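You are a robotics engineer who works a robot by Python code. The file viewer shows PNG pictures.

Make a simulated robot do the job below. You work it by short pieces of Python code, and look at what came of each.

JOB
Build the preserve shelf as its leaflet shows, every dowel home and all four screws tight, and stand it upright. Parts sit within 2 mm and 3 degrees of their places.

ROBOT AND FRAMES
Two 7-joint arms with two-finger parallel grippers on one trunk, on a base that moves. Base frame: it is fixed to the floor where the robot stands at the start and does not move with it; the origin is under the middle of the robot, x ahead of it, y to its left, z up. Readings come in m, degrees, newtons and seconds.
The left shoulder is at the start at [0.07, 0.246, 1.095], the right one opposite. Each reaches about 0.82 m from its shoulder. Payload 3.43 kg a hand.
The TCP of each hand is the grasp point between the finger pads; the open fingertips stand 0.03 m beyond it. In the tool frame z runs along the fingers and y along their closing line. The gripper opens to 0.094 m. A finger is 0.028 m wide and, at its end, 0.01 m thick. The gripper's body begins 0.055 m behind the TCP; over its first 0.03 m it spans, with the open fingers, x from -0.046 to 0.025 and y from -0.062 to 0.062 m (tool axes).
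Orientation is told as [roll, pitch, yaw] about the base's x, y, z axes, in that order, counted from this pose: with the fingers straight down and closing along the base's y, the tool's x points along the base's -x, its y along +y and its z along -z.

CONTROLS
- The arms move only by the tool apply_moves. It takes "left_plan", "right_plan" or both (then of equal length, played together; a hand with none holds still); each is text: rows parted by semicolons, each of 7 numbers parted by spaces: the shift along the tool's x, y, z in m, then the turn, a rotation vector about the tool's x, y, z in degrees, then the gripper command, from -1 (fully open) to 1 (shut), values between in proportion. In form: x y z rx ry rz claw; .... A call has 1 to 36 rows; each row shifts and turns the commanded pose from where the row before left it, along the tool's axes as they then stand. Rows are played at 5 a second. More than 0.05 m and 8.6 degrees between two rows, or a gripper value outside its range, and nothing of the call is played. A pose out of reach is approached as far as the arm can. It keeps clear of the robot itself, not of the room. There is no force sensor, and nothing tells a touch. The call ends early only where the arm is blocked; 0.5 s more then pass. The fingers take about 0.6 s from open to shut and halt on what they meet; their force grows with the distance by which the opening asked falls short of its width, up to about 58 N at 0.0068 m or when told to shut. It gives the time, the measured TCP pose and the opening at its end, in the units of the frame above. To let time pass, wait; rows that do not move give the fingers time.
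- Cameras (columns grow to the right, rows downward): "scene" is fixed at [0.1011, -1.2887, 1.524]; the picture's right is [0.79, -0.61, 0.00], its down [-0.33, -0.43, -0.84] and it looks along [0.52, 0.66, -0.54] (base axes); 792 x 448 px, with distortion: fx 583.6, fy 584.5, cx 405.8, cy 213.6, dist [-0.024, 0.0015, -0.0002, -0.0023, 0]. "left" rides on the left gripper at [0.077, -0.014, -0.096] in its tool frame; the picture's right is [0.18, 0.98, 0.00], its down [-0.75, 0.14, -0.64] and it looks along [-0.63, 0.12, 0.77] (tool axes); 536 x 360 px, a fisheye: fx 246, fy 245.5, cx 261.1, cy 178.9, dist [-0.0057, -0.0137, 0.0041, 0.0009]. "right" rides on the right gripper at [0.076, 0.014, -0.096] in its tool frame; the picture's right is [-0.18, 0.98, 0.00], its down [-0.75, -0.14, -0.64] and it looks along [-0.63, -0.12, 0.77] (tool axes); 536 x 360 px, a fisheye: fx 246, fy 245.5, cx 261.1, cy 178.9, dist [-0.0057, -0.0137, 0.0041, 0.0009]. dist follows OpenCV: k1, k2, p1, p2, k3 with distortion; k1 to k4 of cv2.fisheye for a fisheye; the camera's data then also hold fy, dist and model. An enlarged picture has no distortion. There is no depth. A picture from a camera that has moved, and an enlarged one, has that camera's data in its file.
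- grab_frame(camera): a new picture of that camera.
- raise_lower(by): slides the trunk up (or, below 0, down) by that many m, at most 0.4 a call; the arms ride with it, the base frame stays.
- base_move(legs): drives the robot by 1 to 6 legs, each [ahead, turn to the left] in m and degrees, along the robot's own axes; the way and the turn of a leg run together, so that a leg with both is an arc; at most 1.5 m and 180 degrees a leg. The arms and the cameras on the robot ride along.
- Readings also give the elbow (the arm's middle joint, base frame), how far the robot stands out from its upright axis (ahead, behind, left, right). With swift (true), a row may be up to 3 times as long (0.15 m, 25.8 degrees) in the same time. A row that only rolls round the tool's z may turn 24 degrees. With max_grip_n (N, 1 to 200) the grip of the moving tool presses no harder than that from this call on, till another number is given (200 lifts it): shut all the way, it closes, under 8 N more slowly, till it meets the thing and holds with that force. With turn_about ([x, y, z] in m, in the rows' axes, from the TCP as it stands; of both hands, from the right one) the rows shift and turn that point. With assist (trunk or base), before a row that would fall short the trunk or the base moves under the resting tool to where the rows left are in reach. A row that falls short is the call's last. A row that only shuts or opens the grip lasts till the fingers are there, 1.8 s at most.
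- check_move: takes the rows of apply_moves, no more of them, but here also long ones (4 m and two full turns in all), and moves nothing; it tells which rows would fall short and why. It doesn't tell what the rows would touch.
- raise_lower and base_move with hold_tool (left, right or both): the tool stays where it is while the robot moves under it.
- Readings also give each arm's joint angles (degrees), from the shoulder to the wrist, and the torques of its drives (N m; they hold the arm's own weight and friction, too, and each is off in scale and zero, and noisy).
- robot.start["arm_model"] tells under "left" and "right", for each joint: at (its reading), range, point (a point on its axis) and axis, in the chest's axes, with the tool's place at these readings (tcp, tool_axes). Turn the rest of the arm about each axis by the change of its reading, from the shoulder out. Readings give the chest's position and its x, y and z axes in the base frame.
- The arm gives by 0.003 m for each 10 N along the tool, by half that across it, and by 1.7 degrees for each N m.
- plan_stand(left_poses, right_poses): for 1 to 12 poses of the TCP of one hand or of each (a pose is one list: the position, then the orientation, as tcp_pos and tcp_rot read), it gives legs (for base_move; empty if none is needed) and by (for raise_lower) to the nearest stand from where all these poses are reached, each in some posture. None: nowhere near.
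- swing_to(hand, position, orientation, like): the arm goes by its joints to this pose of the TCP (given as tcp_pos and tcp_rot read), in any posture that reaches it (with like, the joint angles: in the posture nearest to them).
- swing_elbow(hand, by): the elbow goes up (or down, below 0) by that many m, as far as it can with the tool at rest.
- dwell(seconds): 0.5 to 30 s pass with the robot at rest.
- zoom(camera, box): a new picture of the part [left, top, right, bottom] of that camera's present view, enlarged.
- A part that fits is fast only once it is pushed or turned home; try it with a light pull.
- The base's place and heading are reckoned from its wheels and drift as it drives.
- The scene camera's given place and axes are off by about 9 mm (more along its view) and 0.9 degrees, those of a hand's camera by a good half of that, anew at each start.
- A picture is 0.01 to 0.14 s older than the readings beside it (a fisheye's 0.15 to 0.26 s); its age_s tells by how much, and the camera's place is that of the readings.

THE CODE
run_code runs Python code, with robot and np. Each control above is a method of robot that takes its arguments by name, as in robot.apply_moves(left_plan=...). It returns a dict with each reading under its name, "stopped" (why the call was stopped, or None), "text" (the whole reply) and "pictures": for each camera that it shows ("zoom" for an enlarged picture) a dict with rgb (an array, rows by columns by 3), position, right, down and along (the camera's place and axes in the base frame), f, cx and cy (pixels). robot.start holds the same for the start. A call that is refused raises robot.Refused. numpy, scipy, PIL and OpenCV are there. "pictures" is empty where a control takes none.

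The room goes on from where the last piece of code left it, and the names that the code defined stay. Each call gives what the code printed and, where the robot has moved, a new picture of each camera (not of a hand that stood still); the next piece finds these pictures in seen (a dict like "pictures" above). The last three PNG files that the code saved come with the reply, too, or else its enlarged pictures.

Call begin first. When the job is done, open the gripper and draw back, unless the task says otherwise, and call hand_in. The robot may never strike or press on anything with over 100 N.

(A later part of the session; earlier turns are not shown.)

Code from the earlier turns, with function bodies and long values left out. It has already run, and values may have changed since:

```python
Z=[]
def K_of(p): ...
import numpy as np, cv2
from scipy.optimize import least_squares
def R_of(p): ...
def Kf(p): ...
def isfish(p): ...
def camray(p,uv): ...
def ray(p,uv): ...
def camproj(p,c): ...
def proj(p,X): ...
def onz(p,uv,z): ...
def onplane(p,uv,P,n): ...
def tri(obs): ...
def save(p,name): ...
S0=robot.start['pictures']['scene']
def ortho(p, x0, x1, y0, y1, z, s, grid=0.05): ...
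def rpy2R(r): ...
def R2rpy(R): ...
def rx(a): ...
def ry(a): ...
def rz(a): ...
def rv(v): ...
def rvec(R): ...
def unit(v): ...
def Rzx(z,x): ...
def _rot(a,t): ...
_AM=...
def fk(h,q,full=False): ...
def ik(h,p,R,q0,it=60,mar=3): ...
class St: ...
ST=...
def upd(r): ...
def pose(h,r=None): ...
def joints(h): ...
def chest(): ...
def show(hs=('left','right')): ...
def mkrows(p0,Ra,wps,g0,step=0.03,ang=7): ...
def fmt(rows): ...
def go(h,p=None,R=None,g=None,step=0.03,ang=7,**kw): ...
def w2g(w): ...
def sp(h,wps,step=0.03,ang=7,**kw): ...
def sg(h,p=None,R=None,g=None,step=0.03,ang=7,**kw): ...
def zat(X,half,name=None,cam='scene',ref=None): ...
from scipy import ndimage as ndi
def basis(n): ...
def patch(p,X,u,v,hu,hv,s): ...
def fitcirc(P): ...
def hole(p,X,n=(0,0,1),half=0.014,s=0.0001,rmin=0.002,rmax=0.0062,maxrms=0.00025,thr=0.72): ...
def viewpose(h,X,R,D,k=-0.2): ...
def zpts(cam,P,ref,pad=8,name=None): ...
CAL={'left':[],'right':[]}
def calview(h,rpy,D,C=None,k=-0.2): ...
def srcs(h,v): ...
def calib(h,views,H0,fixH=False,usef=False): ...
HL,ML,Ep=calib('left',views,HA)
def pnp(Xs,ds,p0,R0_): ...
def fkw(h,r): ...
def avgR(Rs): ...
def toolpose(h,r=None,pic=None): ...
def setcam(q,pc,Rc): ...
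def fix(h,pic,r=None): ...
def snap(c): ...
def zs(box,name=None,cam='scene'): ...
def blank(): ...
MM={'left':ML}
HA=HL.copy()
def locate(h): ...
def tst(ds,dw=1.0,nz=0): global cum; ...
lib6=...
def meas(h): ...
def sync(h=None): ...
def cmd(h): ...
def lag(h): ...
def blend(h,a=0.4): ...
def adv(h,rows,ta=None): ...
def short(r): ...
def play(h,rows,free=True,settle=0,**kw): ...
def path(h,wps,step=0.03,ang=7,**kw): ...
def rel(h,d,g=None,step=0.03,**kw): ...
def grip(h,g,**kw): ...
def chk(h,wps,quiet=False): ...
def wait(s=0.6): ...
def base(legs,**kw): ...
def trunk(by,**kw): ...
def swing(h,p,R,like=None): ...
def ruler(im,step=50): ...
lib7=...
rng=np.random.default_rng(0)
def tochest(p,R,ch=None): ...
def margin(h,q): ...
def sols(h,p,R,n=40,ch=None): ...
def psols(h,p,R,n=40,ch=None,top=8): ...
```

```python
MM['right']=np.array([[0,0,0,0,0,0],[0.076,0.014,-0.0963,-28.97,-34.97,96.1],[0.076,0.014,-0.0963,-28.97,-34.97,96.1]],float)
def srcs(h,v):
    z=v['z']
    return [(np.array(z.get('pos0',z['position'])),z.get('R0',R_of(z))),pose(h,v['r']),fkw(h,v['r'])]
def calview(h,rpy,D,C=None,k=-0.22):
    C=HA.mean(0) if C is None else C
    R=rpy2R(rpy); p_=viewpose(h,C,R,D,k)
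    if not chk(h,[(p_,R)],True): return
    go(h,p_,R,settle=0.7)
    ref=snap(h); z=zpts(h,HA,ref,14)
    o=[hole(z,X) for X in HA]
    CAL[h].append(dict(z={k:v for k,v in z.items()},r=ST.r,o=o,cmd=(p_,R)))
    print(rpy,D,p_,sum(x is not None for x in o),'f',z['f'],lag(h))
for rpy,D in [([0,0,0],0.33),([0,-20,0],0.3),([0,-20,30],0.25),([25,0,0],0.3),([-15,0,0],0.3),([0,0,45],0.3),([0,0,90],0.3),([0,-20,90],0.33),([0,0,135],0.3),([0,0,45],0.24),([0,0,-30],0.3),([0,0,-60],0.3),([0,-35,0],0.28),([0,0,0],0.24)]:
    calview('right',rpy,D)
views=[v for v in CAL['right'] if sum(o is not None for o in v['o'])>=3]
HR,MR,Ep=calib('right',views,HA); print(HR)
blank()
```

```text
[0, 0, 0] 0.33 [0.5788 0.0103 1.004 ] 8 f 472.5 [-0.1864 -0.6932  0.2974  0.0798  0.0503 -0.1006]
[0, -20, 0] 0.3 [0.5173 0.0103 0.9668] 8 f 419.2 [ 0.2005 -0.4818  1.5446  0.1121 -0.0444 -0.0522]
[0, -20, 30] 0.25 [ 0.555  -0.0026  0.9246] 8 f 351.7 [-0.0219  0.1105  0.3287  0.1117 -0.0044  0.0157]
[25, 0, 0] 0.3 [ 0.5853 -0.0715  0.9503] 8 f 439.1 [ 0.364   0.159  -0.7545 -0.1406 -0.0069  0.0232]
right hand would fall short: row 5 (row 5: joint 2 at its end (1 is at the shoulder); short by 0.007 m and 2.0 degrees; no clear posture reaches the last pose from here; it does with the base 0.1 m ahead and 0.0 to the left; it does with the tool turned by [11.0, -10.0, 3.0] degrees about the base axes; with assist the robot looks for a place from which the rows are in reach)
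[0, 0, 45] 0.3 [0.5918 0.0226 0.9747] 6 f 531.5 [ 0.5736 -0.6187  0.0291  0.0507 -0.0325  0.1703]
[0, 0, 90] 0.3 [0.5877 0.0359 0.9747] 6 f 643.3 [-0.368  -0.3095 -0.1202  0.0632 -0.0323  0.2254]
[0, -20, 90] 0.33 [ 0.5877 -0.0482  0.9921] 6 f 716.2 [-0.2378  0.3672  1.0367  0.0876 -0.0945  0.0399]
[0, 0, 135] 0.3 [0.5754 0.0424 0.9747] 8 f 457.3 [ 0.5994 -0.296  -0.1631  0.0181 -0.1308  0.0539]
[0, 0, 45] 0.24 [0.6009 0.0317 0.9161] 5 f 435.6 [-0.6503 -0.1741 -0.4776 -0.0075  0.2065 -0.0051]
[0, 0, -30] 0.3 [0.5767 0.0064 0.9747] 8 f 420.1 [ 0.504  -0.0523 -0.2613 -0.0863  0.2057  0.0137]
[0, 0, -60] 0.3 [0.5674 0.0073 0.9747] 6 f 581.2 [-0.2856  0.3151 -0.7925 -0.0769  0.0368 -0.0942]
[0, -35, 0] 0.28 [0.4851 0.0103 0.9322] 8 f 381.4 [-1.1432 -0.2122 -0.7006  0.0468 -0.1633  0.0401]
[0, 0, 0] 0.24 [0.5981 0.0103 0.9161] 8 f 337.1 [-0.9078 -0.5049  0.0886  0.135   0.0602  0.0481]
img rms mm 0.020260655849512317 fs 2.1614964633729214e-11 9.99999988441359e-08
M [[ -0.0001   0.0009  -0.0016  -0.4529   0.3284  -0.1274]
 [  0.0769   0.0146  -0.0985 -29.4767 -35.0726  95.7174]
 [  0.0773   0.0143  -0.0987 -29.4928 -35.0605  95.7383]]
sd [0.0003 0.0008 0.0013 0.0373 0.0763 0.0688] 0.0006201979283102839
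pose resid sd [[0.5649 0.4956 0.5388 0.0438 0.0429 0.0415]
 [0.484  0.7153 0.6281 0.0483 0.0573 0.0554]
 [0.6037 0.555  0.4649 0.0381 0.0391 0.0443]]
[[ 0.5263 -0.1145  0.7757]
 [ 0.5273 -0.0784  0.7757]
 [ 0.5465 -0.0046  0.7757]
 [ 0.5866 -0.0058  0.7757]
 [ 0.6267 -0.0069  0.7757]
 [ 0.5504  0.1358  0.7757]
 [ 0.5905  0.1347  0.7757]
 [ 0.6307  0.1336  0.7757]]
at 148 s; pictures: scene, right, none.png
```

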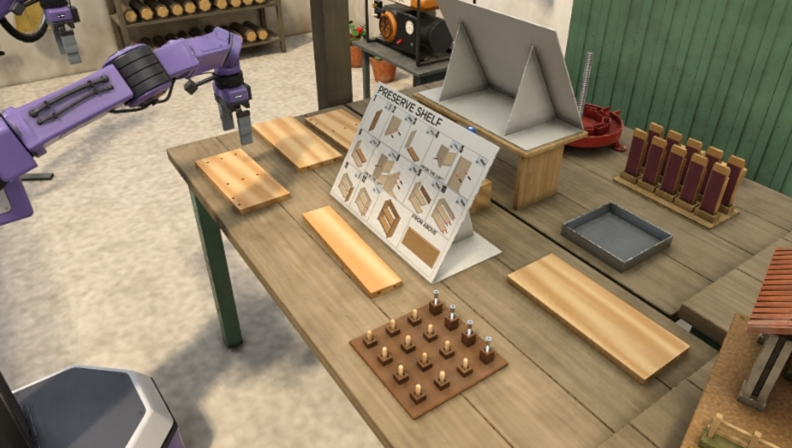

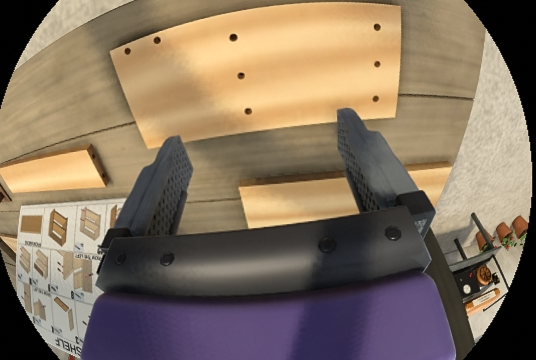

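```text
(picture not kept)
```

```python
# side-board frame: origin = middle screw hole on the inner face; a = toward top, b = toward back
SIDE=np.array([[0.110,0.057],[0.074,0.057],[0,0.04],[0,0],[0,-0.04],[-0.14,0.04],[-0.14,0],[-0.14,-0.04]])
def calib2(free_scale=False,extra=None):
    VS=[(h,v) for h in ['left','right'] for v in CAL[h] if sum(o is not None for o in v['o'])>=3]
    SS=[srcs(h,v) for h,v in VS]; n=len(VS)
    x0=np.r_[0.587,-0.0055,0.777,-91.6,0,ML.ravel(),MR.ravel(),np.zeros(6*n)]
    def un(x):
        Hh=(rz(x[3])@np.c_[SIDE[:,0],-SIDE[:,1],np.zeros(8)].T).T*(1+x[4])+x[:3]
        return Hh,{'left':x[5:23].reshape(3,6),'right':x[23:41].reshape(3,6)},x[41:].reshape(n,6)
    def res(x,rep=False):
        Hh,M,V=un(x);E=[];Ei=[];Ep=[]
        for (h,v),S,d in zip(VS,SS,V):
            pc=S[0][0]+d[:3]; Rc=S[0][1]@rv(d[3:])
            for X,o in zip(Hh,v['o']):
                if o is None: continue
                e=np.cross(Rc.T@(X-pc),o['d']); Ei.append(e);E.append(e/0.00005)
            for (ps,Rs),m in zip(S,M[h]):
                e=np.r_[(ps+Rs@m[:3]-pc)*1000,rvec(Rs@rv(m[3:])@Rc.T)];Ep.append(e);E.append(e/np.array([.55,.55,.55,.06,.06,.06]))
        E.append([x[4]/(1 if free_scale else 1e-6)])
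        if extra: E.append(extra(M))
        return (np.array(Ei),np.array(Ep)) if rep else np.concatenate(E)
    s=least_squares(res,x0,method='lm'); Ei,Ep=res(s.x,True); sd=np.sqrt(np.diag(np.linalg.inv(s.jac.T@s.jac)))
    Hh,M,V=un(s.x); print(s.x[:5],sd[:5],'img',1000*np.sqrt((Ei**2).sum(1).mean()),Ep.std(0)); print(M['left'][1],sd[11:17]); print(M['right'][1],sd[29:35])
    return Hh,M
calib2(True); HA,M2=calib2(); MM.update(M2); sync()
z=zs([140,110,220,190],None,'right'); z2=zs([315,90,395,170],None,'right')
def mark(z,P,col=(255,0,0),r=3,im=None):
    im=np.ascontiguousarray(z['rgb']).copy() if im is None else im
    for u in proj(z,P):
        if np.all(np.abs(u)<5000): cv2.circle(im,(int(round(u[0]*16)),int(round(u[1]*16))),r*16,col,1,cv2.LINE_AA,4)
    return im
def tips(z,w): return [z['tp']+z['tR']@np.array([x,s*w/2,zz]) for s in (-1,1) for x in (-0.014,0,0.014) for zz in (0.03,0.0)]
save(np.hstack([ruler(mark(z,tips(z,0.094))),ruler(mark(z2,tips(z2,0.094)))]),'a.png')
v=CAL['right'][0]; zz=fix('right',dict(v['z'],position=v['z']['pos0'],right=v['z']['R0'][:,0],down=v['z']['R0'][:,1],along=v['z']['R0'][:,2]),v['r'])
ii=range(8); pc,Rc=pnp(HA,[o['d'] for o in v['o']],zz['position'],R_of(zz)); setcam(zz,pc,Rc)
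ua=unit(HA[3]-HA[6]); ub=unit(HA[2]-HA[4])
im,ok=patch(zz,HA[3],ua,ub,0.2,0.1,0.00025); save(ruler(im,40),'b.png')
```

```text
[  0.5868  -0.0056   0.7768 -91.6033  -0.0026] [0.0001 0.0001 0.0003 0.0531 0.0024] img 0.026170852178787948 [0.6567 0.628  0.5543 0.044  0.0577 0.0529]
[  0.0754  -0.0132  -0.1029 -33.0655 -27.6877  76.0519] [0.0003 0.0002 0.0008 0.0324 0.0352 0.0529]
[  0.0762   0.0146  -0.0977 -29.4623 -35.0822  95.7099] [0.0002 0.0002 0.0007 0.0312 0.0357 0.0498]
[  0.5869  -0.0057   0.7768 -91.6022  -0.    ] [0.0001 0.0001 0.0003 0.053  0.    ] img 0.026144553446001226 [0.6568 0.6319 0.5554 0.0438 0.0577 0.0529]
[  0.0756  -0.0132  -0.1037 -33.0665 -27.6891  76.0505] [0.0002 0.0002 0.0003 0.0323 0.0352 0.0528]
[  0.0764   0.0146  -0.0985 -29.463  -35.0824  95.7088] [0.0002 0.0002 0.0003 0.0312 0.0356 0.0497]
at 148 s; pictures: a.png, b.png
```

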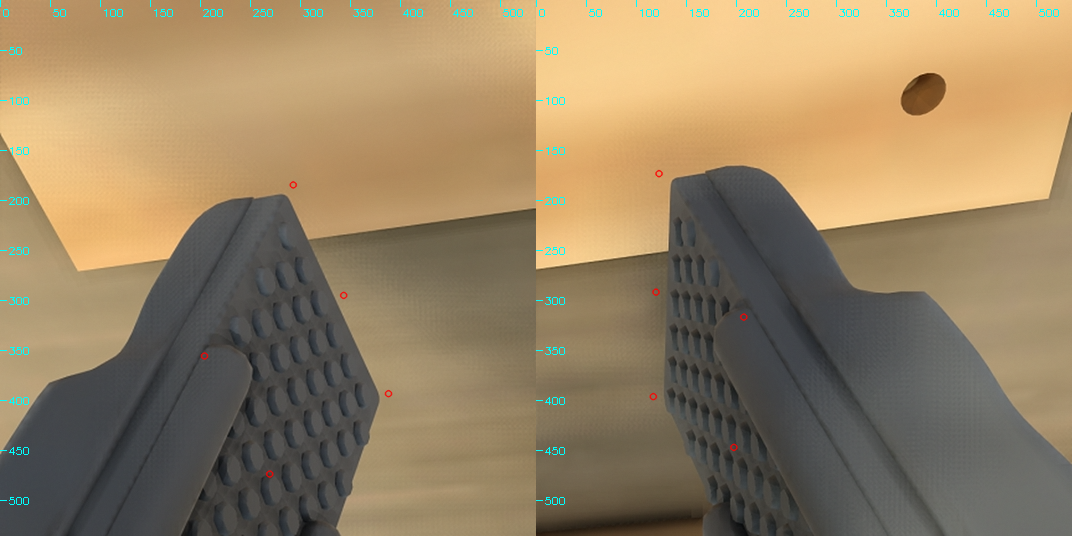

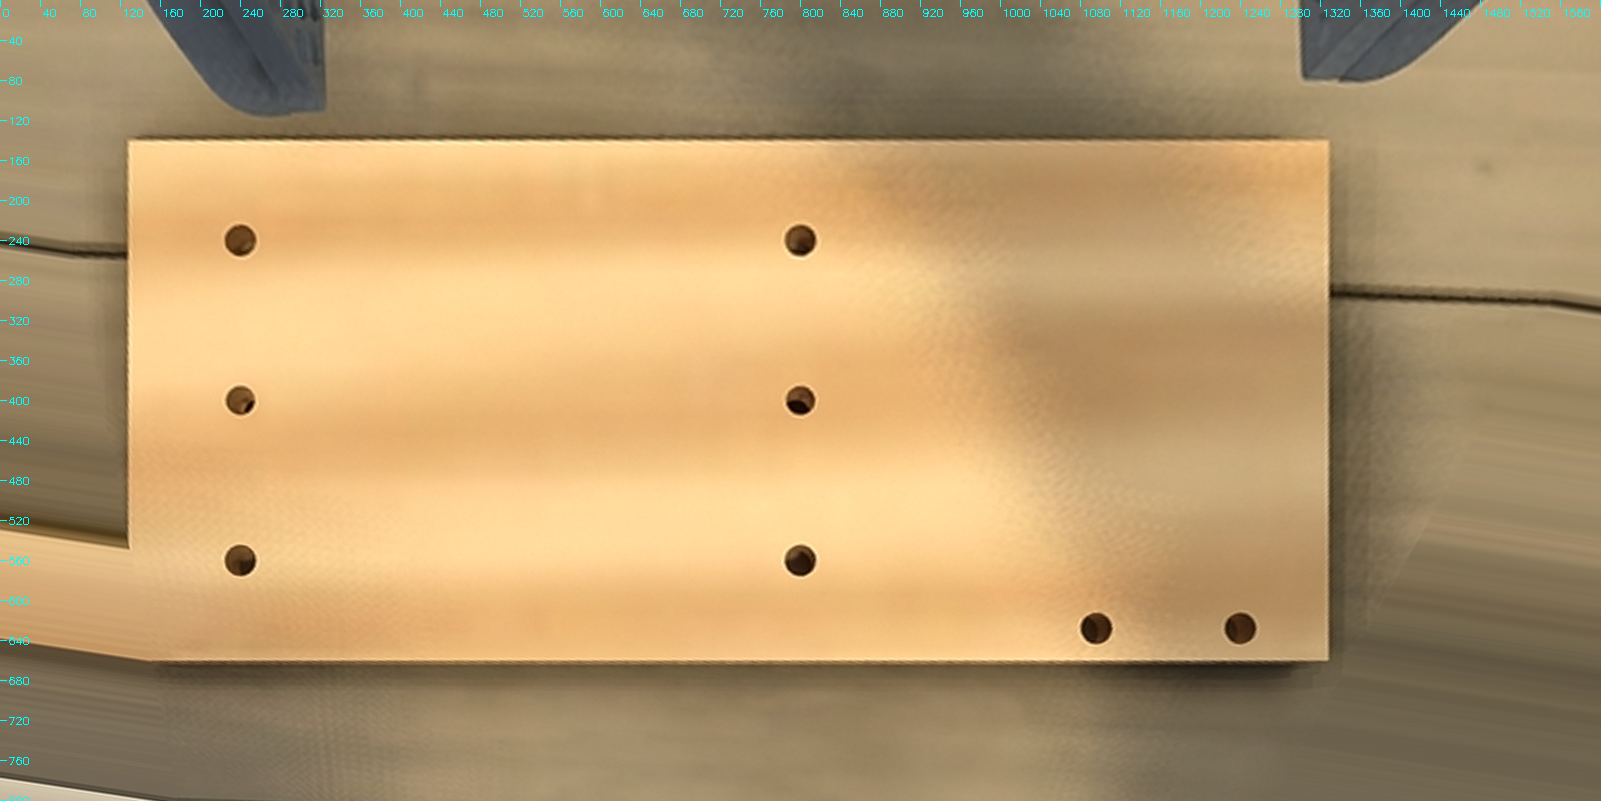

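```python
print(onz(S0,[(232,346)],0.0), onz(S0,[(168,149),(378,440)],0.761))
sg('right',[0.5,-0.2,1.03],rpy2R([0,0,0]))
Rl=Rzx([-0.45,-0.5,-0.75],[0,0,-1])
print(R2rpy(Rl))
S=psols('left',[0.38,0.52,1.0],Rl)
ok=chk('left',[([0.38,0.52,1.0],Rl)])
if ok: go('left',[0.38,0.52,1.0],Rl,settle=0.5)
show()
```

```text
[[ 0.5295  0.2702 -0.    ]] [[ 0.4951  0.3461  0.761 ]
 [ 0.4084 -0.8265  0.761 ]]
[   0.      -41.8892 -131.9872]
[ 127   14  -54   72   80 -139 -141] marg 25 elbow [0.3  0.34 0.15]
[147  36 -26  72 128 130 -36] marg 23 elbow [0.22 0.43 0.17]
[ 154   52  -10   72   28 -137 -103] marg 16 elbow [0.17 0.48 0.14]
[ 111    6  -73   72  117 -161 -136] marg 3 elbow [0.34 0.31 0.1 ]
[ 150   72   20   72   26 -161  -67] marg 3 elbow [0.14 0.52 0.07]
[150  72  20  72  63 161 -30] marg 3 elbow [0.14 0.52 0.07]
every row is in reach
left [0.3779, 0.5197, 1.0] [-0.1, -42.0, -131.9] w 0.094 q [148.9, 73.8, 22.7, 72.1, 28.4, -165.0, -61.9] el [0.1416, 0.5206, 1.1577]
right [0.4996, -0.2024, 1.0294] [-0.1, 0.2, -0.1] w 0.0938 q [131.6, 43.2, 58.1, 99.3, -29.3, -102.6, 78.5] el [0.25, -0.4238, 1.2347]
base [-0.0034, 0.0007, -0.0] chest [0.0006, -0.0, 1.0953] t 155.8
at 156 s; pictures: scene, right, left
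```

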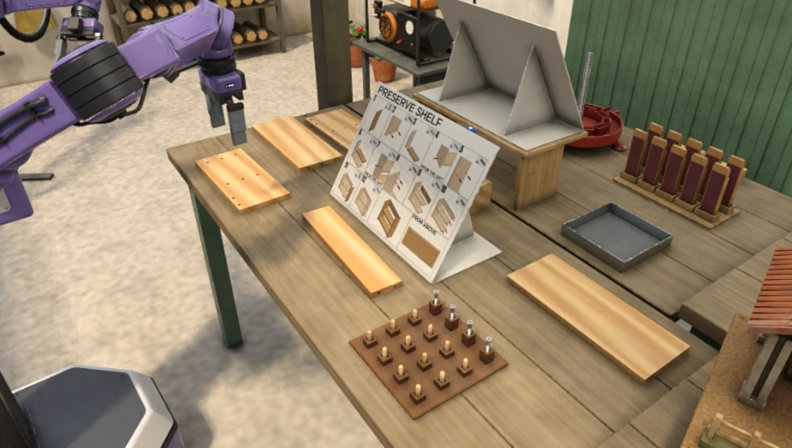

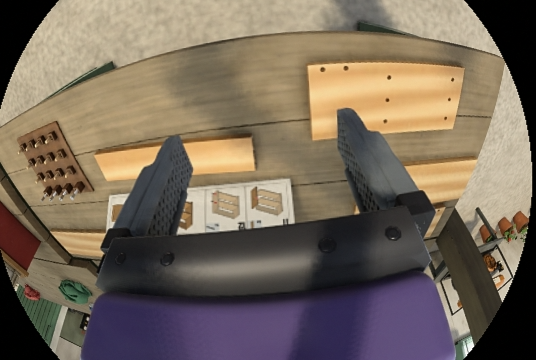

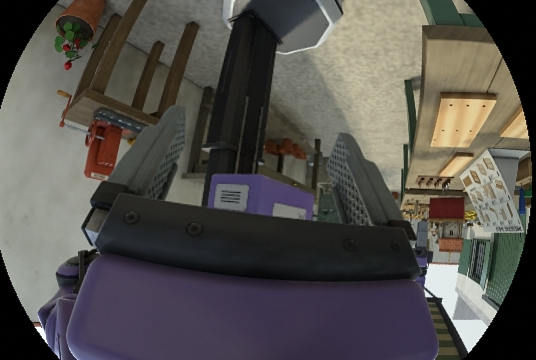

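```python
pl=snap('left'); pr=snap('right')
print(onplane(pl,[(212,175),(270,173)],[0,0.12,0],np.array([0,1.,0])), onplane(pl,[(313,189)],[0,0,0],np.array([0,1.,0])),onplane(pl,[(313,189)],[0,-0.08,0],np.array([0,1.,0])))
print(onplane(S0,[(32,212),(0,222)],[0,-0.1,0],np.array([0,1.,0])))
ZT=0.7608
a1=ortho(pr,0.3,1.1,-1.2,0.45,ZT,0.001); save(a1,'a.png')
zs([180,130,340,230],'b.png','left')
zs([380,0,536,260],'c.png','left')
```

```text
[[-0.083   0.12    0.9249]
 [ 0.1219  0.12    0.9185]] [[0.1898 0.     0.9371]] [[ 0.1559 -0.08    0.9255]]
[[ 0.1118 -0.1     0.919 ]
 [ 0.0569 -0.1     0.9183]]
at 156 s; pictures: a.png, b.png, c.png
```

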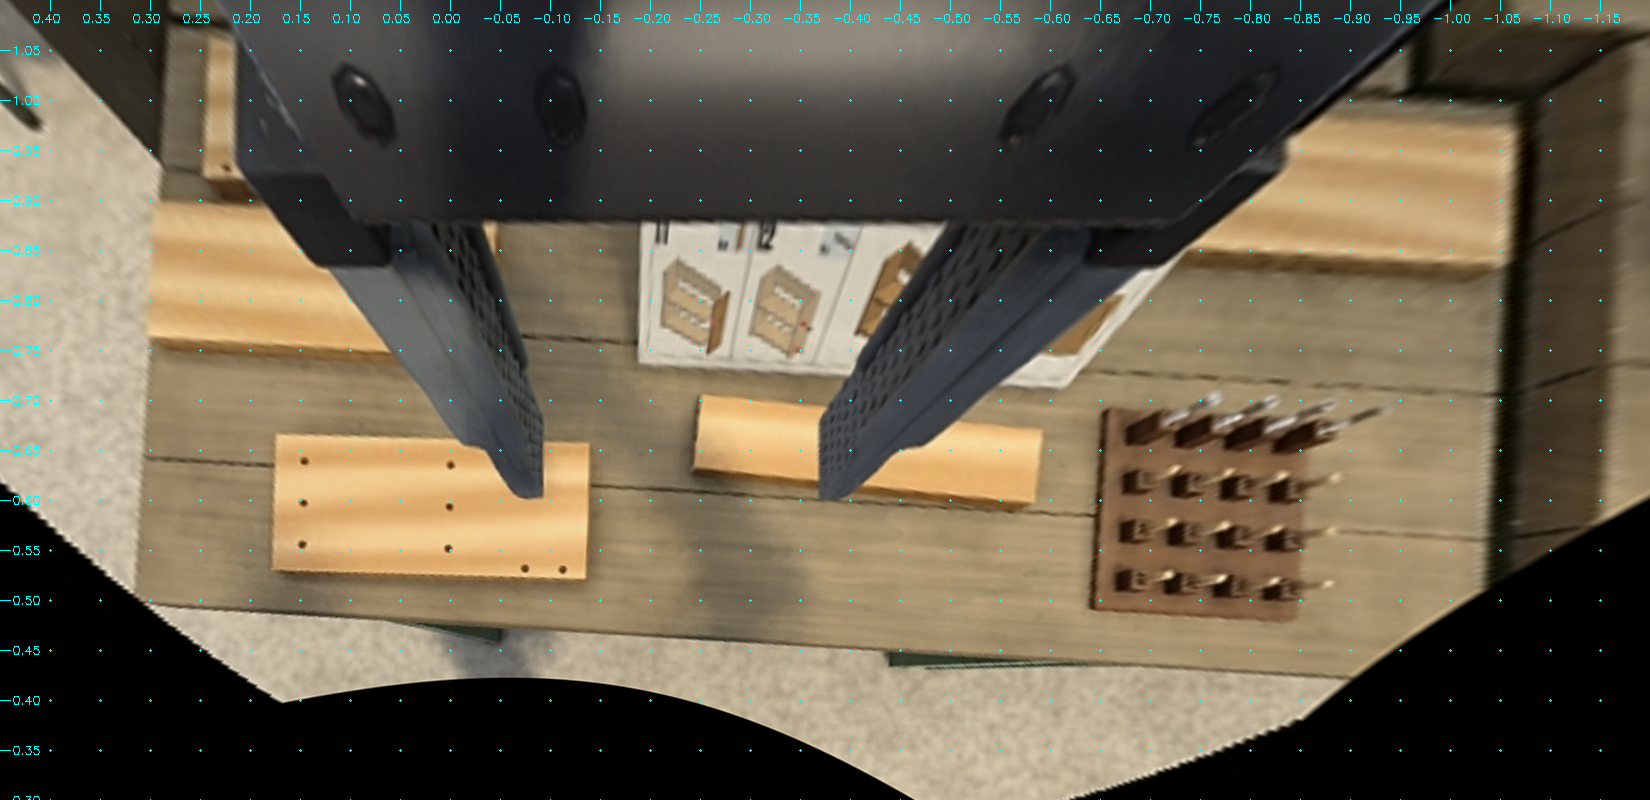

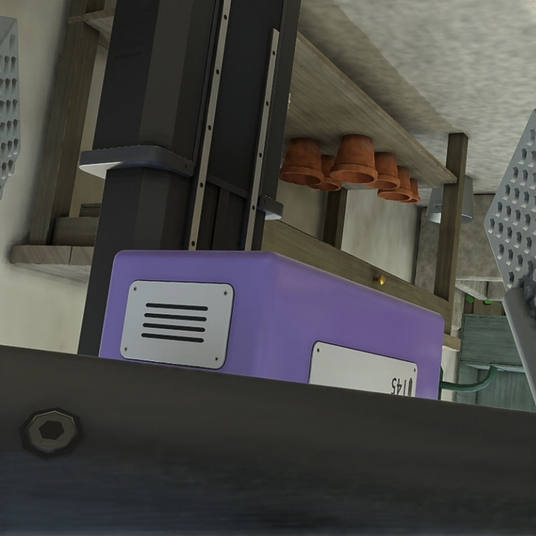

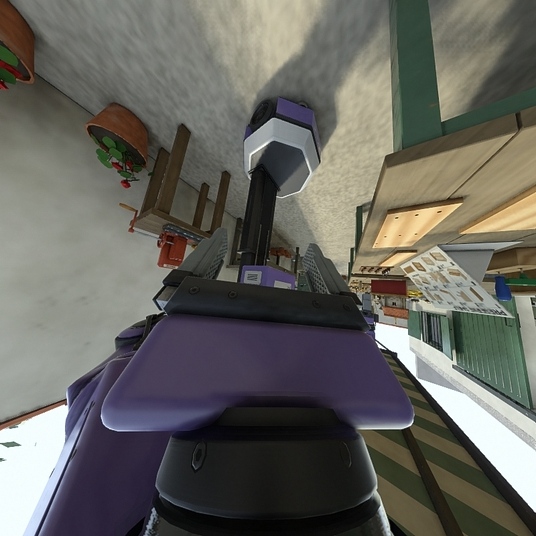

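```python
swing('left',[0.42,0.3,1.13],rpy2R([0,0,0]),like=[130,47,60,101,-30,-106,84])
sg('right',[0.40,-0.32,1.14],rpy2R([0,0,0]))
show()
base([[0,-22],[0.32,0],[0,18.6]])
show()
```

```text
left [0.4194, 0.3, 1.1296] [0.1, -0.2, -0.1] w 0.094 q [150.4, 62.4, 57.6, 107.3, -11.2, -131.5, 89.1] el [0.1625, 0.4908, 1.2232]
right [0.4003, -0.3212, 1.1383] [0.0, 0.1, -0.1] w 0.0938 q [157.3, 66.1, 53.2, 109.1, -6.7, -136.8, 91.2] el [0.1425, -0.5019, 1.2137]
base [-0.0034, 0.0007, -0.0] chest [0.0013, 0.0008, 1.0947] t 161.5
base [0.3008, -0.1144, -2.7] out [0.472, 0.272, 0.567, 0.577]
left [0.7321, 0.1637, 1.1304] [0.0, 0.0, -2.7] w 0.094 q [150.4, 62.2, 57.4, 107.1, -11.0, -131.6, 89.0] el [0.4796, 0.3681, 1.2242]
right [0.6802, -0.4557, 1.1396] [0.0, 0.2, -2.8] w 0.0938 q [157.5, 66.0, 52.8, 109.0, -6.7, -136.8, 91.0] el [0.412, -0.6225, 1.2139]
base [0.3008, -0.1144, -2.7] chest [0.2967, -0.1149, 1.0946] t 166.7
at 167 s; pictures: scene, right, left
```

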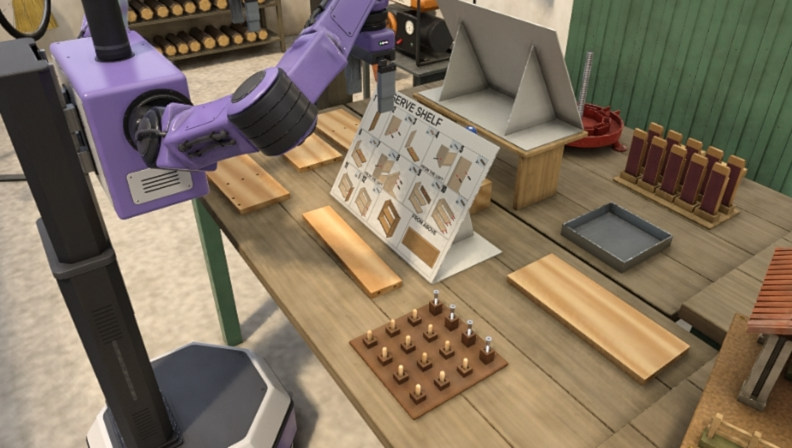

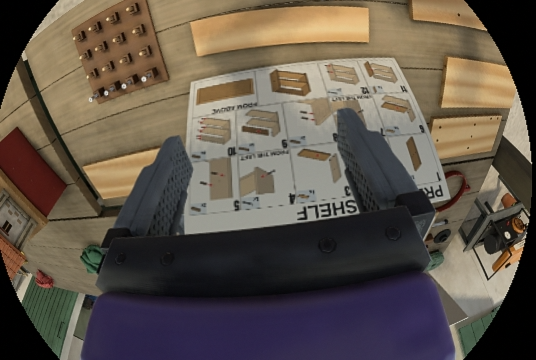

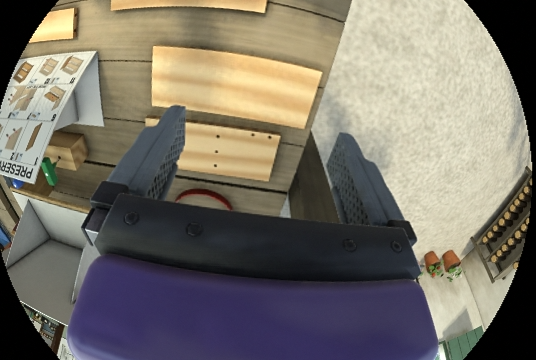

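```python
pl=snap('left'); save(ortho(pl,0.6,1.25,-0.55,0.4,0.7768,0.0007),'a.png')
Rl=rpy2R([0,-25,-70])
sg('left',[0.88,0.0,1.05],Rl,settle=0.5)
pl2=snap('left'); zd1=zat([0.97,-0.36,0.88],70,'b.png','left',pl2); show(['left'])
```

```text
left [0.8795, 0.0, 1.0483] [0.2, -25.1, -70.1] w 0.094 q [109.5, 43.7, 84.2, 87.2, -40.0, -89.6, 2.4] el [0.6045, 0.294, 1.1663]
base [0.3008, -0.1144, -2.7] chest [0.2978, -0.1157, 1.0926] t 170.0
at 170 s; pictures: scene, left, a.png, b.png
```

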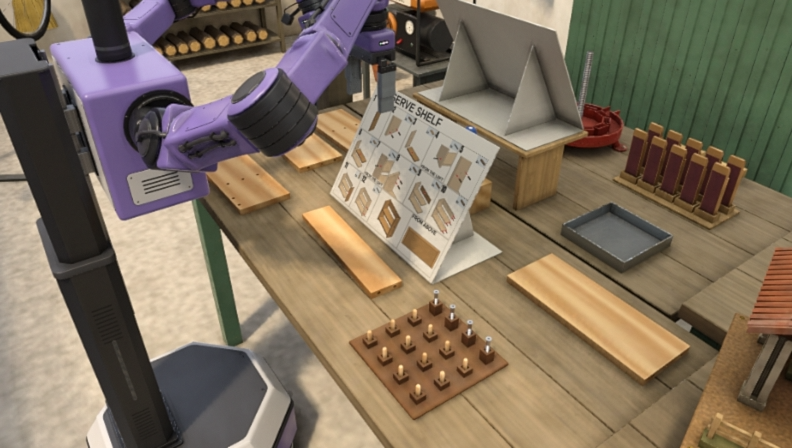

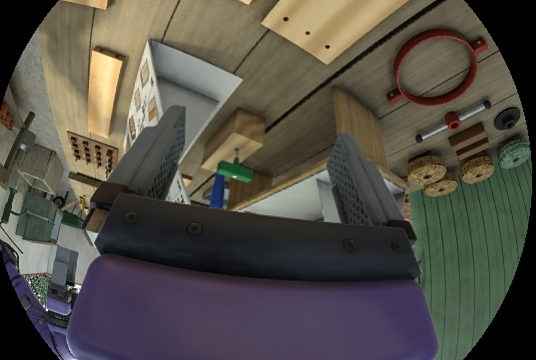

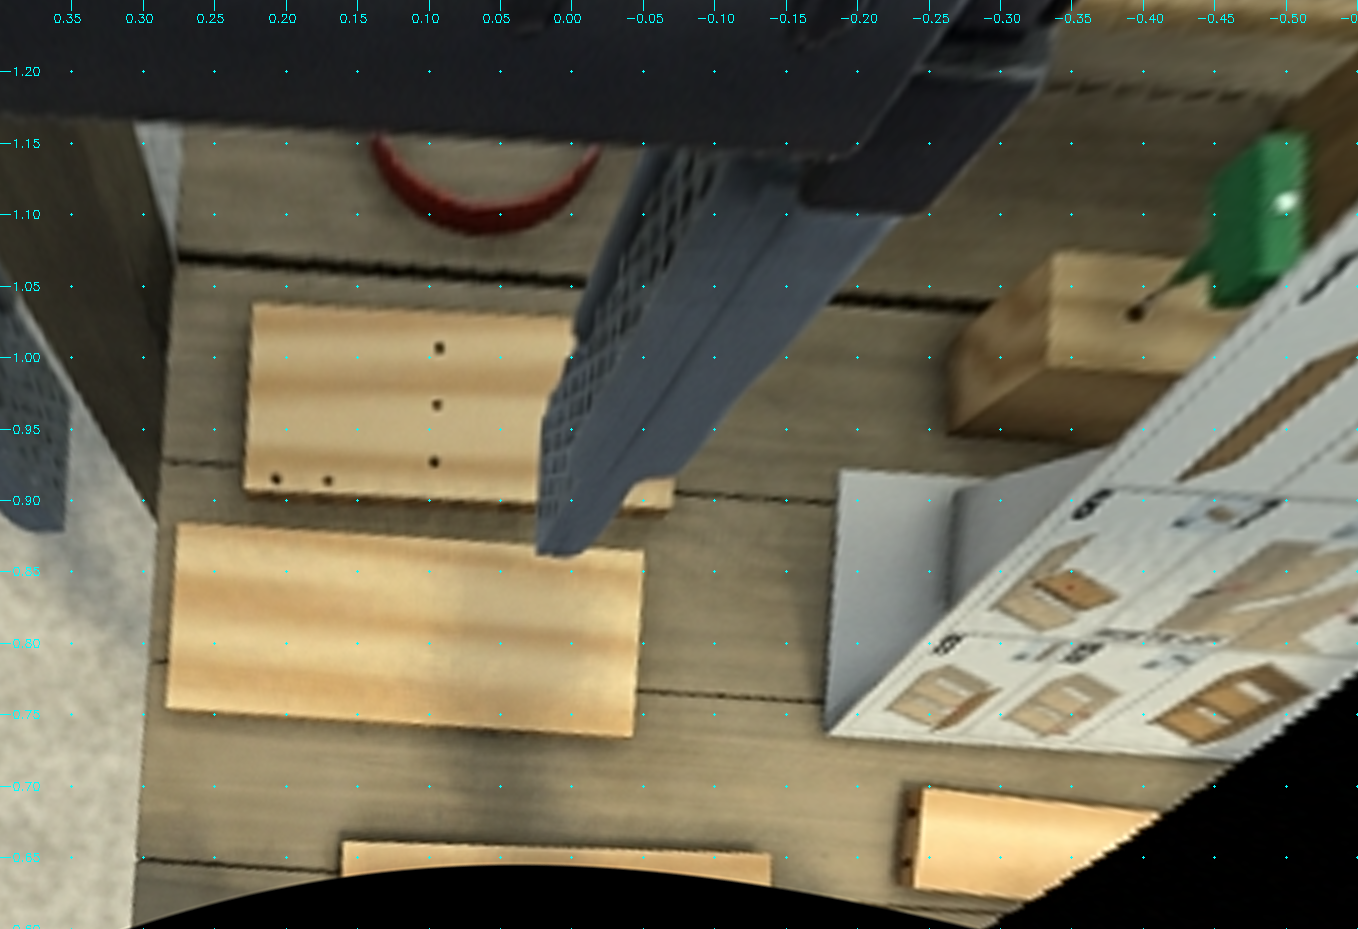

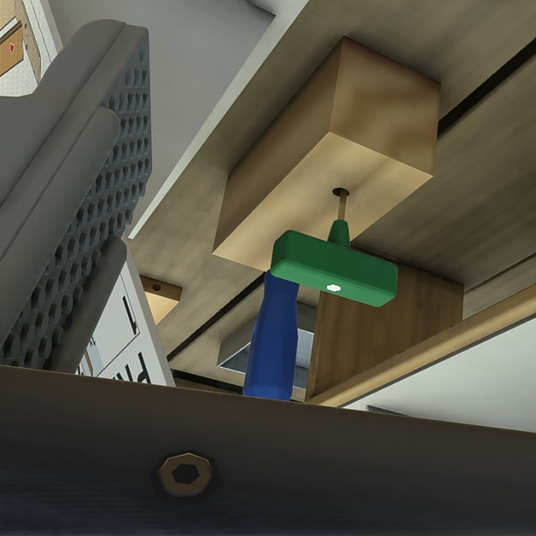

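```python
sg('left',[0.93,-0.07,1.0],rpy2R([0,-48,-78]),settle=0.5)
pl3=snap('left'); zd2=zat([0.975,-0.34,0.88],62,'a.png','left',pl3)
zd3=zat([0.975,-0.31,0.845],22,'b.png','left',pl3); show(['left'])
```

```text
left [0.9297, -0.0691, 0.9998] [0.0, -48.0, -77.8] w 0.094 q [90.8, 37.9, 94.3, 77.1, -41.0, -67.0, -25.7] el [0.6305, 0.2717, 1.0997]
base [0.3008, -0.1144, -2.7] chest [0.2973, -0.1157, 1.0927] t 172.1
at 172 s; pictures: scene, left, a.png, b.png
```

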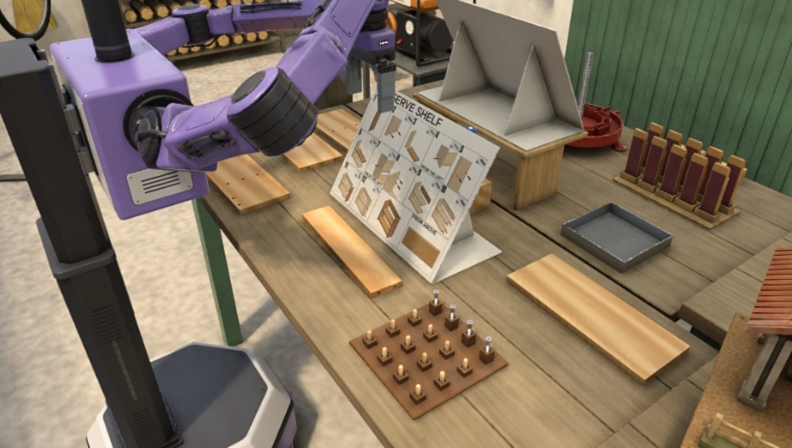

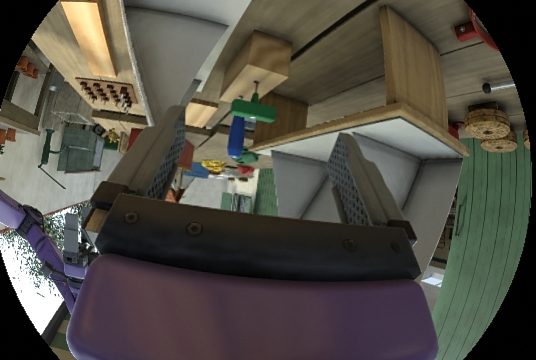

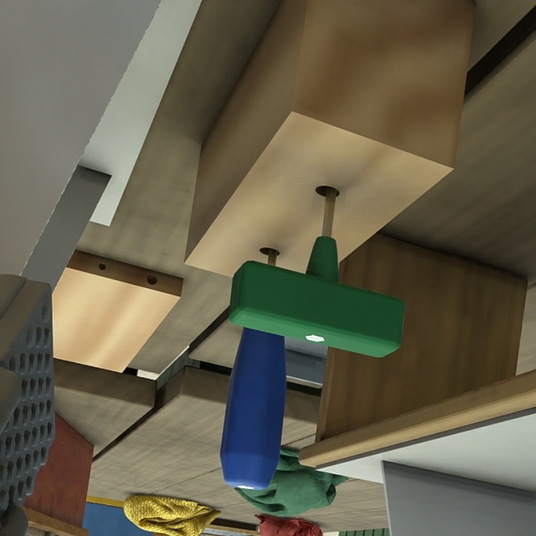

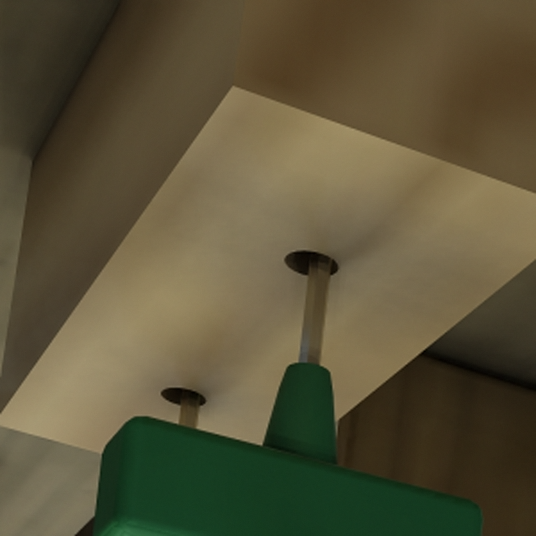

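```python
for nm,a_,b_ in [('blk near-left top',(331,132),(292,112)),('blk far-left top',(433,175),(453,168)),('blk near-right top',(212,253),(185,264)),('hole g',(341,191),(327,190)),('hexmark g',(333,287),(315,338)),('neck',(342,220),(326,237))]:
    print(nm,tri([(zd1,a_),(zd2,b_)]))
print('blue top',tri([(zd2,(245,486)),(fix('scene',Z[1]),(503,76))]))
Xg=tri([(zd1,(333,287)),(zd2,(315,338))])[0]; Hg=tri([(zd1,(341,191)),(zd2,(327,190))])[0]
print('blue hole',onz(zd2,[(270,251)],Hg[2]))
print('handle top corners',onz(zd2,[(232,318),(243,328),(385,357),(402,346)],Xg[2]))
for X,w in [(Hg,23),(onz(zd2,[(270,251)],Hg[2])[0],18)]:
    c=R_of(zd3).T@(X-zd3['position']); print('shaft mm',w*c[2]/zd3['f']*1000)
print('stand',onz(zd2,[(381,234),(526,279)],ZT))
sg('left',[0.85,0.05,1.05],rpy2R([0,-10,-30]))
sg('right',[0.66,-0.68,1.05],rpy2R([0,0,0]))
sg('right',[0.70,-0.74,0.93],rpy2R([0,0,0]),settle=0.5)
pr=snap('right'); zt=zat([0.66,-0.75,0.82],60,'a.png','right',pr); zt2=zat([0.665,-0.73,0.82],20,'b.png','right',pr); show()
```

```text
blk near-left top (array([ 0.9554, -0.2722,  0.8329]), [0.00027328712411084783, 0.0002732871241108533])
blk far-left top (array([ 1.025 , -0.2791,  0.8306]), [3.812845838894415e-05, 3.8128458388872485e-05])
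blk near-right top (array([ 0.945 , -0.4658,  0.8302]), [0.00041477220137866883, 0.00041477220137872396])
hole g (array([ 0.9872, -0.3295,  0.8302]), [3.293121968090346e-05, 3.2931219680839655e-05])
hexmark g (array([ 0.991 , -0.33  ,  0.8961]), [0.0003114393707744228, 0.0003114393707744549])
neck (array([ 0.9884, -0.3243,  0.8532]), [0.00010406664670784418, 0.00010406664670778032])
blue top (array([ 0.9843, -0.3993,  0.9583]), [0.0003468857318086279, 0.0003468857318091082])
blue hole [[ 0.9827 -0.4148  0.8302]]
handle top corners [[ 0.9537 -0.3301  0.8961]
 [ 0.9609 -0.3407  0.8961]
 [ 1.0265 -0.3339  0.8961]
 [ 1.026  -0.3125  0.8961]]
shaft mm 4.610389617390668
shaft mm 4.3219923167983145
stand [[ 1.0751 -0.5132  0.7608]
 [ 1.1903 -0.5192  0.7608]]
left [0.849, 0.0497, 1.0509] [0.0, -9.8, -30.2] w 0.094 q [123.9, 44.3, 69.3, 94.2, -38.6, -99.9, 49.6] el [0.5807, 0.2994, 1.2125]
right [0.7007, -0.7399, 0.9287] [0.1, -0.2, 0.1] w 0.0938 q [150.0, 88.4, 32.5, 82.3, -51.8, -113.0, 27.3] el [0.3734, -0.6558, 1.101]
base [0.3008, -0.1144, -2.7] chest [0.2966, -0.1164, 1.0956] t 178.9
at 179 s; pictures: scene, right, left, a.png, b.png
```

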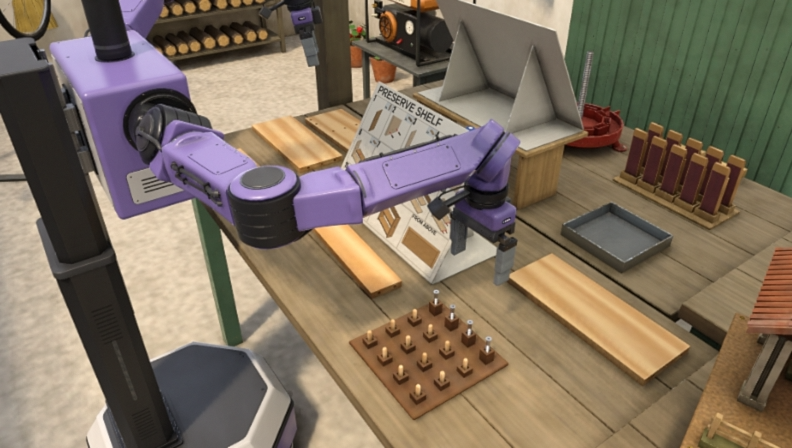

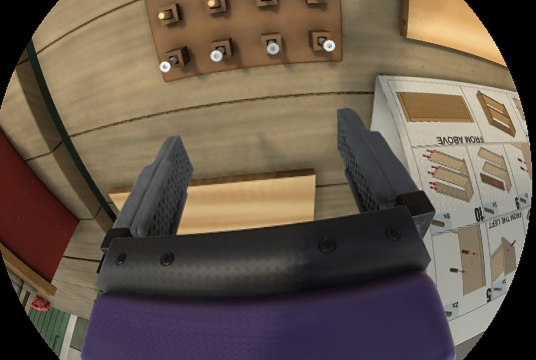

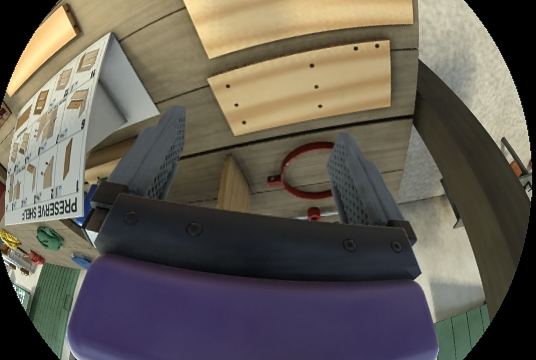

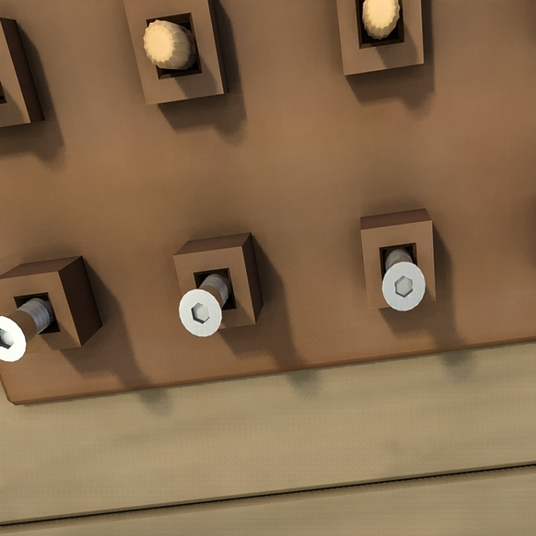

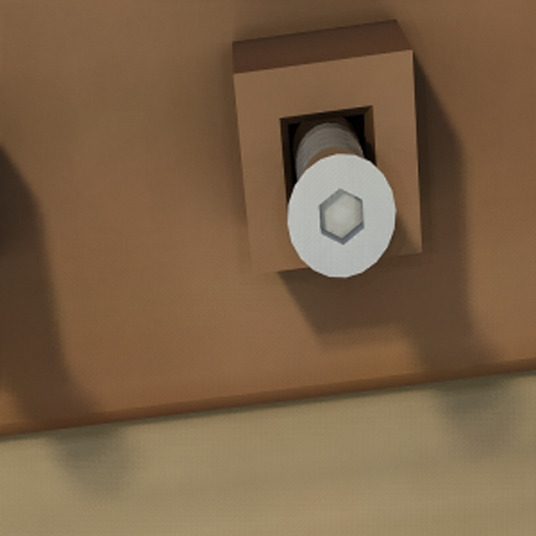

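```python
lib8='''
import itertools
def box_edges(D):
    E=[]
    for ax in range(3):
        o=[i for i in range(3) if i!=ax]
        for s1,s2 in itertools.product((-1,1),(-1,1)):
            a=np.zeros(3);a[o[0]]=s1;a[o[1]]=s2;b=a.copy();a[ax]=-1;b[ax]=1
            n1=np.zeros(3);n1[o[0]]=s1;n2=np.zeros(3);n2[o[1]]=s2
            E.append((a,b,n1,n2))
    return E
def vis_edges(pic,p,R,D,minang=0.03):
    c=R.T@(np.array(pic['position'])-p); out=[]
    for a,b,n1,n2 in box_edges(D):
        m=(a+b)/2*D/2; v=unit(c-m); f1,f2=v@n1,v@n2
        if f1>0 or f2>0: out.append((a,b,f1,f2))
    return out
def inimg(pic,uv,m=3):
    H,W=pic['rgb'].shape[:2]; return (uv[:,0]>m)&(uv[:,0]<W-1-m)&(uv[:,1]>m)&(uv[:,1]<H-1-m)
def prep(pic):
    if 'blur' not in pic: pic['blur']=cv2.GaussianBlur(np.asarray(pic['rgb']).astype(np.float32),(0,0),max(0.7,pic['f']/2500))
    return pic['blur']
def search(pic,uv,nrm,w,ming=2.0):
    im=prep(pic); t=np.arange(-w-1,w+1.01,0.25); tg=np.c_[-nrm[:,1],nrm[:,0]]
    pr=0
    for k in (-2,-1,0,1,2):
        xs=uv[:,0:1]+nrm[:,0:1]*t+k*tg[:,0:1]; ys=uv[:,1:2]+nrm[:,1:2]*t+k*tg[:,1:2]
        pr=pr+cv2.remap(im,xs.astype(np.float32),ys.astype(np.float32),cv2.INTER_LINEAR,borderMode=cv2.BORDER_REPLICATE)/5
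    g=np.linalg.norm(ndi.gaussian_filter1d(pr,2.0,axis=1,order=1),axis=2)*4
    sc=g*np.exp(-0.5*(t/(0.9*w))**2); pk=np.zeros_like(g,bool); pk[:,1:-1]=(g[:,1:-1]>=g[:,:-2])&(g[:,1:-1]>g[:,2:])
    sc=sc*pk; i=np.clip(sc.argmax(1),1,len(t)-2); r=np.arange(len(uv)); a,b,c=g[r,i-1],g[r,i],g[r,i+1]
    off=t[i]+0.25*np.clip(0.5*(a-c)/np.minimum(a-2*b+c,-1e-9),-1,1)
    return off,(b>ming)&(sc[r,i]>0),b
def hidden(pic,P,occ):
    o=np.array(pic['position']); hid=np.zeros(len(P),bool)
    for (p,R,D) in occ:
        a=R.T@(o-p); d=(P-o)@R; d=np.where(np.abs(d)<1e-12,1e-12,d)
        t1=(-np.array(D)/2-a)/d; t2=(np.array(D)/2-a)/d
        tn=np.minimum(t1,t2).max(1); tf=np.maximum(t1,t2).min(1); hid|=(tn<tf)&(tn<0.995)&(tf>0)
    return hid
def handboxes(pt,Rt,w,pad=0.004):
    B=[(pt+Rt@np.array([0,s*(w/2+0.011),-0.013]),Rt,np.array([0.030,0.024,0.088])+2*pad) for s in (-1,1)]
    B.append((pt+Rt@np.array([-0.008,0,-0.11]),Rt,np.array([0.074,0.13,0.112])+pad))
    return B
def fitbox(pics,p,R,D,dof='xyw',ws=(0.006,0.003,0.0015,0.0008),occ=(),sel=None,n=40,prior=None,quiet=False):
    p=np.array(p,float);D=np.array(D,float); names='xyzuvwLWH'; idx=[names.index(c) for c in dof]; p_in=p.copy();R_in=R.copy()
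    def app(x):
        v=np.zeros(9);v[idx]=x; return p+v[:3]*1e-3,rv(v[3:6])@R,D+v[6:]*1e-3
    for wm in list(ws)+[ws[-1]]:
        M=[]
        for pic in pics:
            oc=list(occ)
            if 'tp' in pic: oc+=handboxes(pic['tp'],pic['tR'],pic.get('w',0.094))
            for a,b,f1,f2 in vis_edges(pic,p,R,D):
                t=np.linspace(0.02,0.98,n)[:,None]; U=a+(b-a)*t
                L=np.linalg.norm((b-a)*D/2)
                if L<0.03: U=U[6:-6:4]
                elif L>0.2: U=a+(b-a)*np.linspace(0.005,0.995,3*n)[:,None]
                if sel is not None: U=U[[bool(sel(u,a,b)) for u in U]]
                if len(U)==0: continue
                P=p+(U*D/2)@R.T; dep=(P-pic['position'])@np.array(pic['along']); U=U[dep>0.02];P=P[dep>0.02]
                if len(U)==0: continue
                uv=proj(pic,P); tg=proj(pic,P+R@unit(b-a)*1e-4)-uv; tg/=np.linalg.norm(tg,axis=1)[:,None]; nr=np.c_[-tg[:,1],tg[:,0]]
                ok=inimg(pic,uv)&~hidden(pic,P,oc)
                if ok.sum()==0: continue
                U,P,uv,nr=U[ok],P[ok],uv[ok],nr[ok]
                sc=1/np.linalg.norm(camray(pic,uv+nr)-camray(pic,uv),axis=1)/np.linalg.norm(P-pic['position'],axis=1)
                off,ok,g=search(pic,uv,nr,max(1.5,wm*np.median(sc)))
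                if ok.sum(): M.append((pic,U[ok],(uv+nr*off[:,None])[ok],nr[ok],sc[ok]))
        def res(x):
            pp,RR,DD=app(x); E=[((proj(pic,pp+(U*DD/2)@RR.T)-q)*nr).sum(1)/sc*1000 for pic,U,q,nr,sc in M]
            if prior is not None: E.append(np.r_[(pp-p_in)*1000,rvec(RR@R_in.T)]/np.array(prior)*0.2)
            return np.concatenate(E)
        s=least_squares(res,np.zeros(len(idx)),loss='cauchy',f_scale=wm*1000/4); p,R,D=app(s.x)
    e=s.fun; inl=np.abs(e)<0.3
    try: sd=np.sqrt(np.diag(np.linalg.inv(s.jac.T@s.jac)))*max(e[inl].std(),0.05)
    except Exception: sd=None
    if not quiet: print('fit n=%d inl=%.2f rms=%.3f'%(len(e),inl.mean(),e[inl].std()),'sd',sd)
    return p,R,D
def drawbox(pic,p,R,D,im=None,col=(0,255,0),dots=True):
    im=np.ascontiguousarray(pic['rgb']).copy() if im is None else im; D=np.array(D)
    for a,b,f1,f2 in vis_edges(pic,p,R,D):
        L=np.linalg.norm((b-a)*D/2); U=a+(b-a)*np.linspace(0,1,max(4,int(L/0.005)))[:,None]; P=p+(U*D/2)@R.T
        P=P[(P-pic['position'])@np.array(pic['along'])>0.01]
        if len(P)==0: continue
        for u in proj(pic,P):
            if np.abs(u).max()<3000: cv2.circle(im,(int(round(u[0]*16)),int(round(u[1]*16))),14,col,-1,cv2.LINE_AA,4)
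    return im
def corners(p,R,D): return np.array([p+R@(np.array(s)*np.array(D)/2) for s in itertools.product((-1,1),repeat=3)])
def yawof(R): return float(np.degrees(np.arctan2(R[1,0],R[0,0])))
def mark(z,P,col=(255,0,0),r=3,im=None):
    im=np.ascontiguousarray(z['rgb']).copy() if im is None else im
    for u in proj(z,P):
        if np.all(np.abs(u)<5000): cv2.circle(im,(int(round(u[0]*16)),int(round(u[1]*16))),r*16,col,1,cv2.LINE_AA,4)
    return im
def tile(ims,name,cols=None):
    cols=cols or len(ims); H=max(i.shape[0] for i in ims); W=max(i.shape[1] for i in ims); rows=int(np.ceil(len(ims)/cols))
    o=np.zeros((H*rows,W*cols,3),np.uint8)
    for k,i in enumerate(ims): o[k//cols*H:k//cols*H+i.shape[0],k%cols*W:k%cols*W+i.shape[1]]=i
    save(o,name)
_fix0=fix if '_fix0' not in globals() else _fix0
def fix(h,pic,r=None):
    q=_fix0(h,pic,r)
    if h!='scene': q['w']=(r or ST.r)[h+'_width']
    return q
'''
open('lib8.py','w').write(lib8); exec(lib8)
# flat boards: local x = width (along base x), local y = length
sg('right',[0.62,-0.66,1.02],rpy2R([0,0,0])); sg('right',[0.60,-0.42,1.0],rpy2R([0,0,0]),settle=0.5)
sg('left',[0.80,0.14,1.03],rpy2R([0,0,0]),settle=0.5)
pl=snap('left');pr=snap('right')
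B={}
B['s1']=(np.array([0.808,0.118,0.7688]),rz(-3.6),np.array([0.13,0.328,0.016]))
B['rail']=(np.array([0.648,-0.41,0.7688]),rz(-5.5),np.array([0.07,0.328,0.016]))
z1=zpts('left',corners(*B['s1']),pl,10); z2=zpts('right',corners(*B['rail']),pr,10)
B['s1']=fitbox([z1],*B['s1'],dof='xywLW',ws=(0.008,0.004,0.002,0.001)); B['rail']=fitbox([z2],*B['rail'],dof='xywLW',ws=(0.008,0.004,0.002,0.001))
for k in B: print(k,B[k][0],yawof(B[k][1]),B[k][2])
tile([drawbox(z1,*B['s1']),drawbox(z2,*B['rail'])],'a.png')
```

```text
fit n=429 inl=0.70 rms=0.078 sd [0.0064 0.0102 0.0037 0.0126 0.0203]
fit n=291 inl=0.92 rms=0.046 sd [0.0042 0.007  0.0027 0.0085 0.014 ]
s1 [0.8106 0.117  0.7688] -3.497314716838402 [0.129  0.3271 0.016 ]
rail [ 0.6481 -0.4058  0.7688] -6.123272072135015 [0.0655 0.3271 0.016 ]
at 185 s; pictures: scene, right, left, a.png
```

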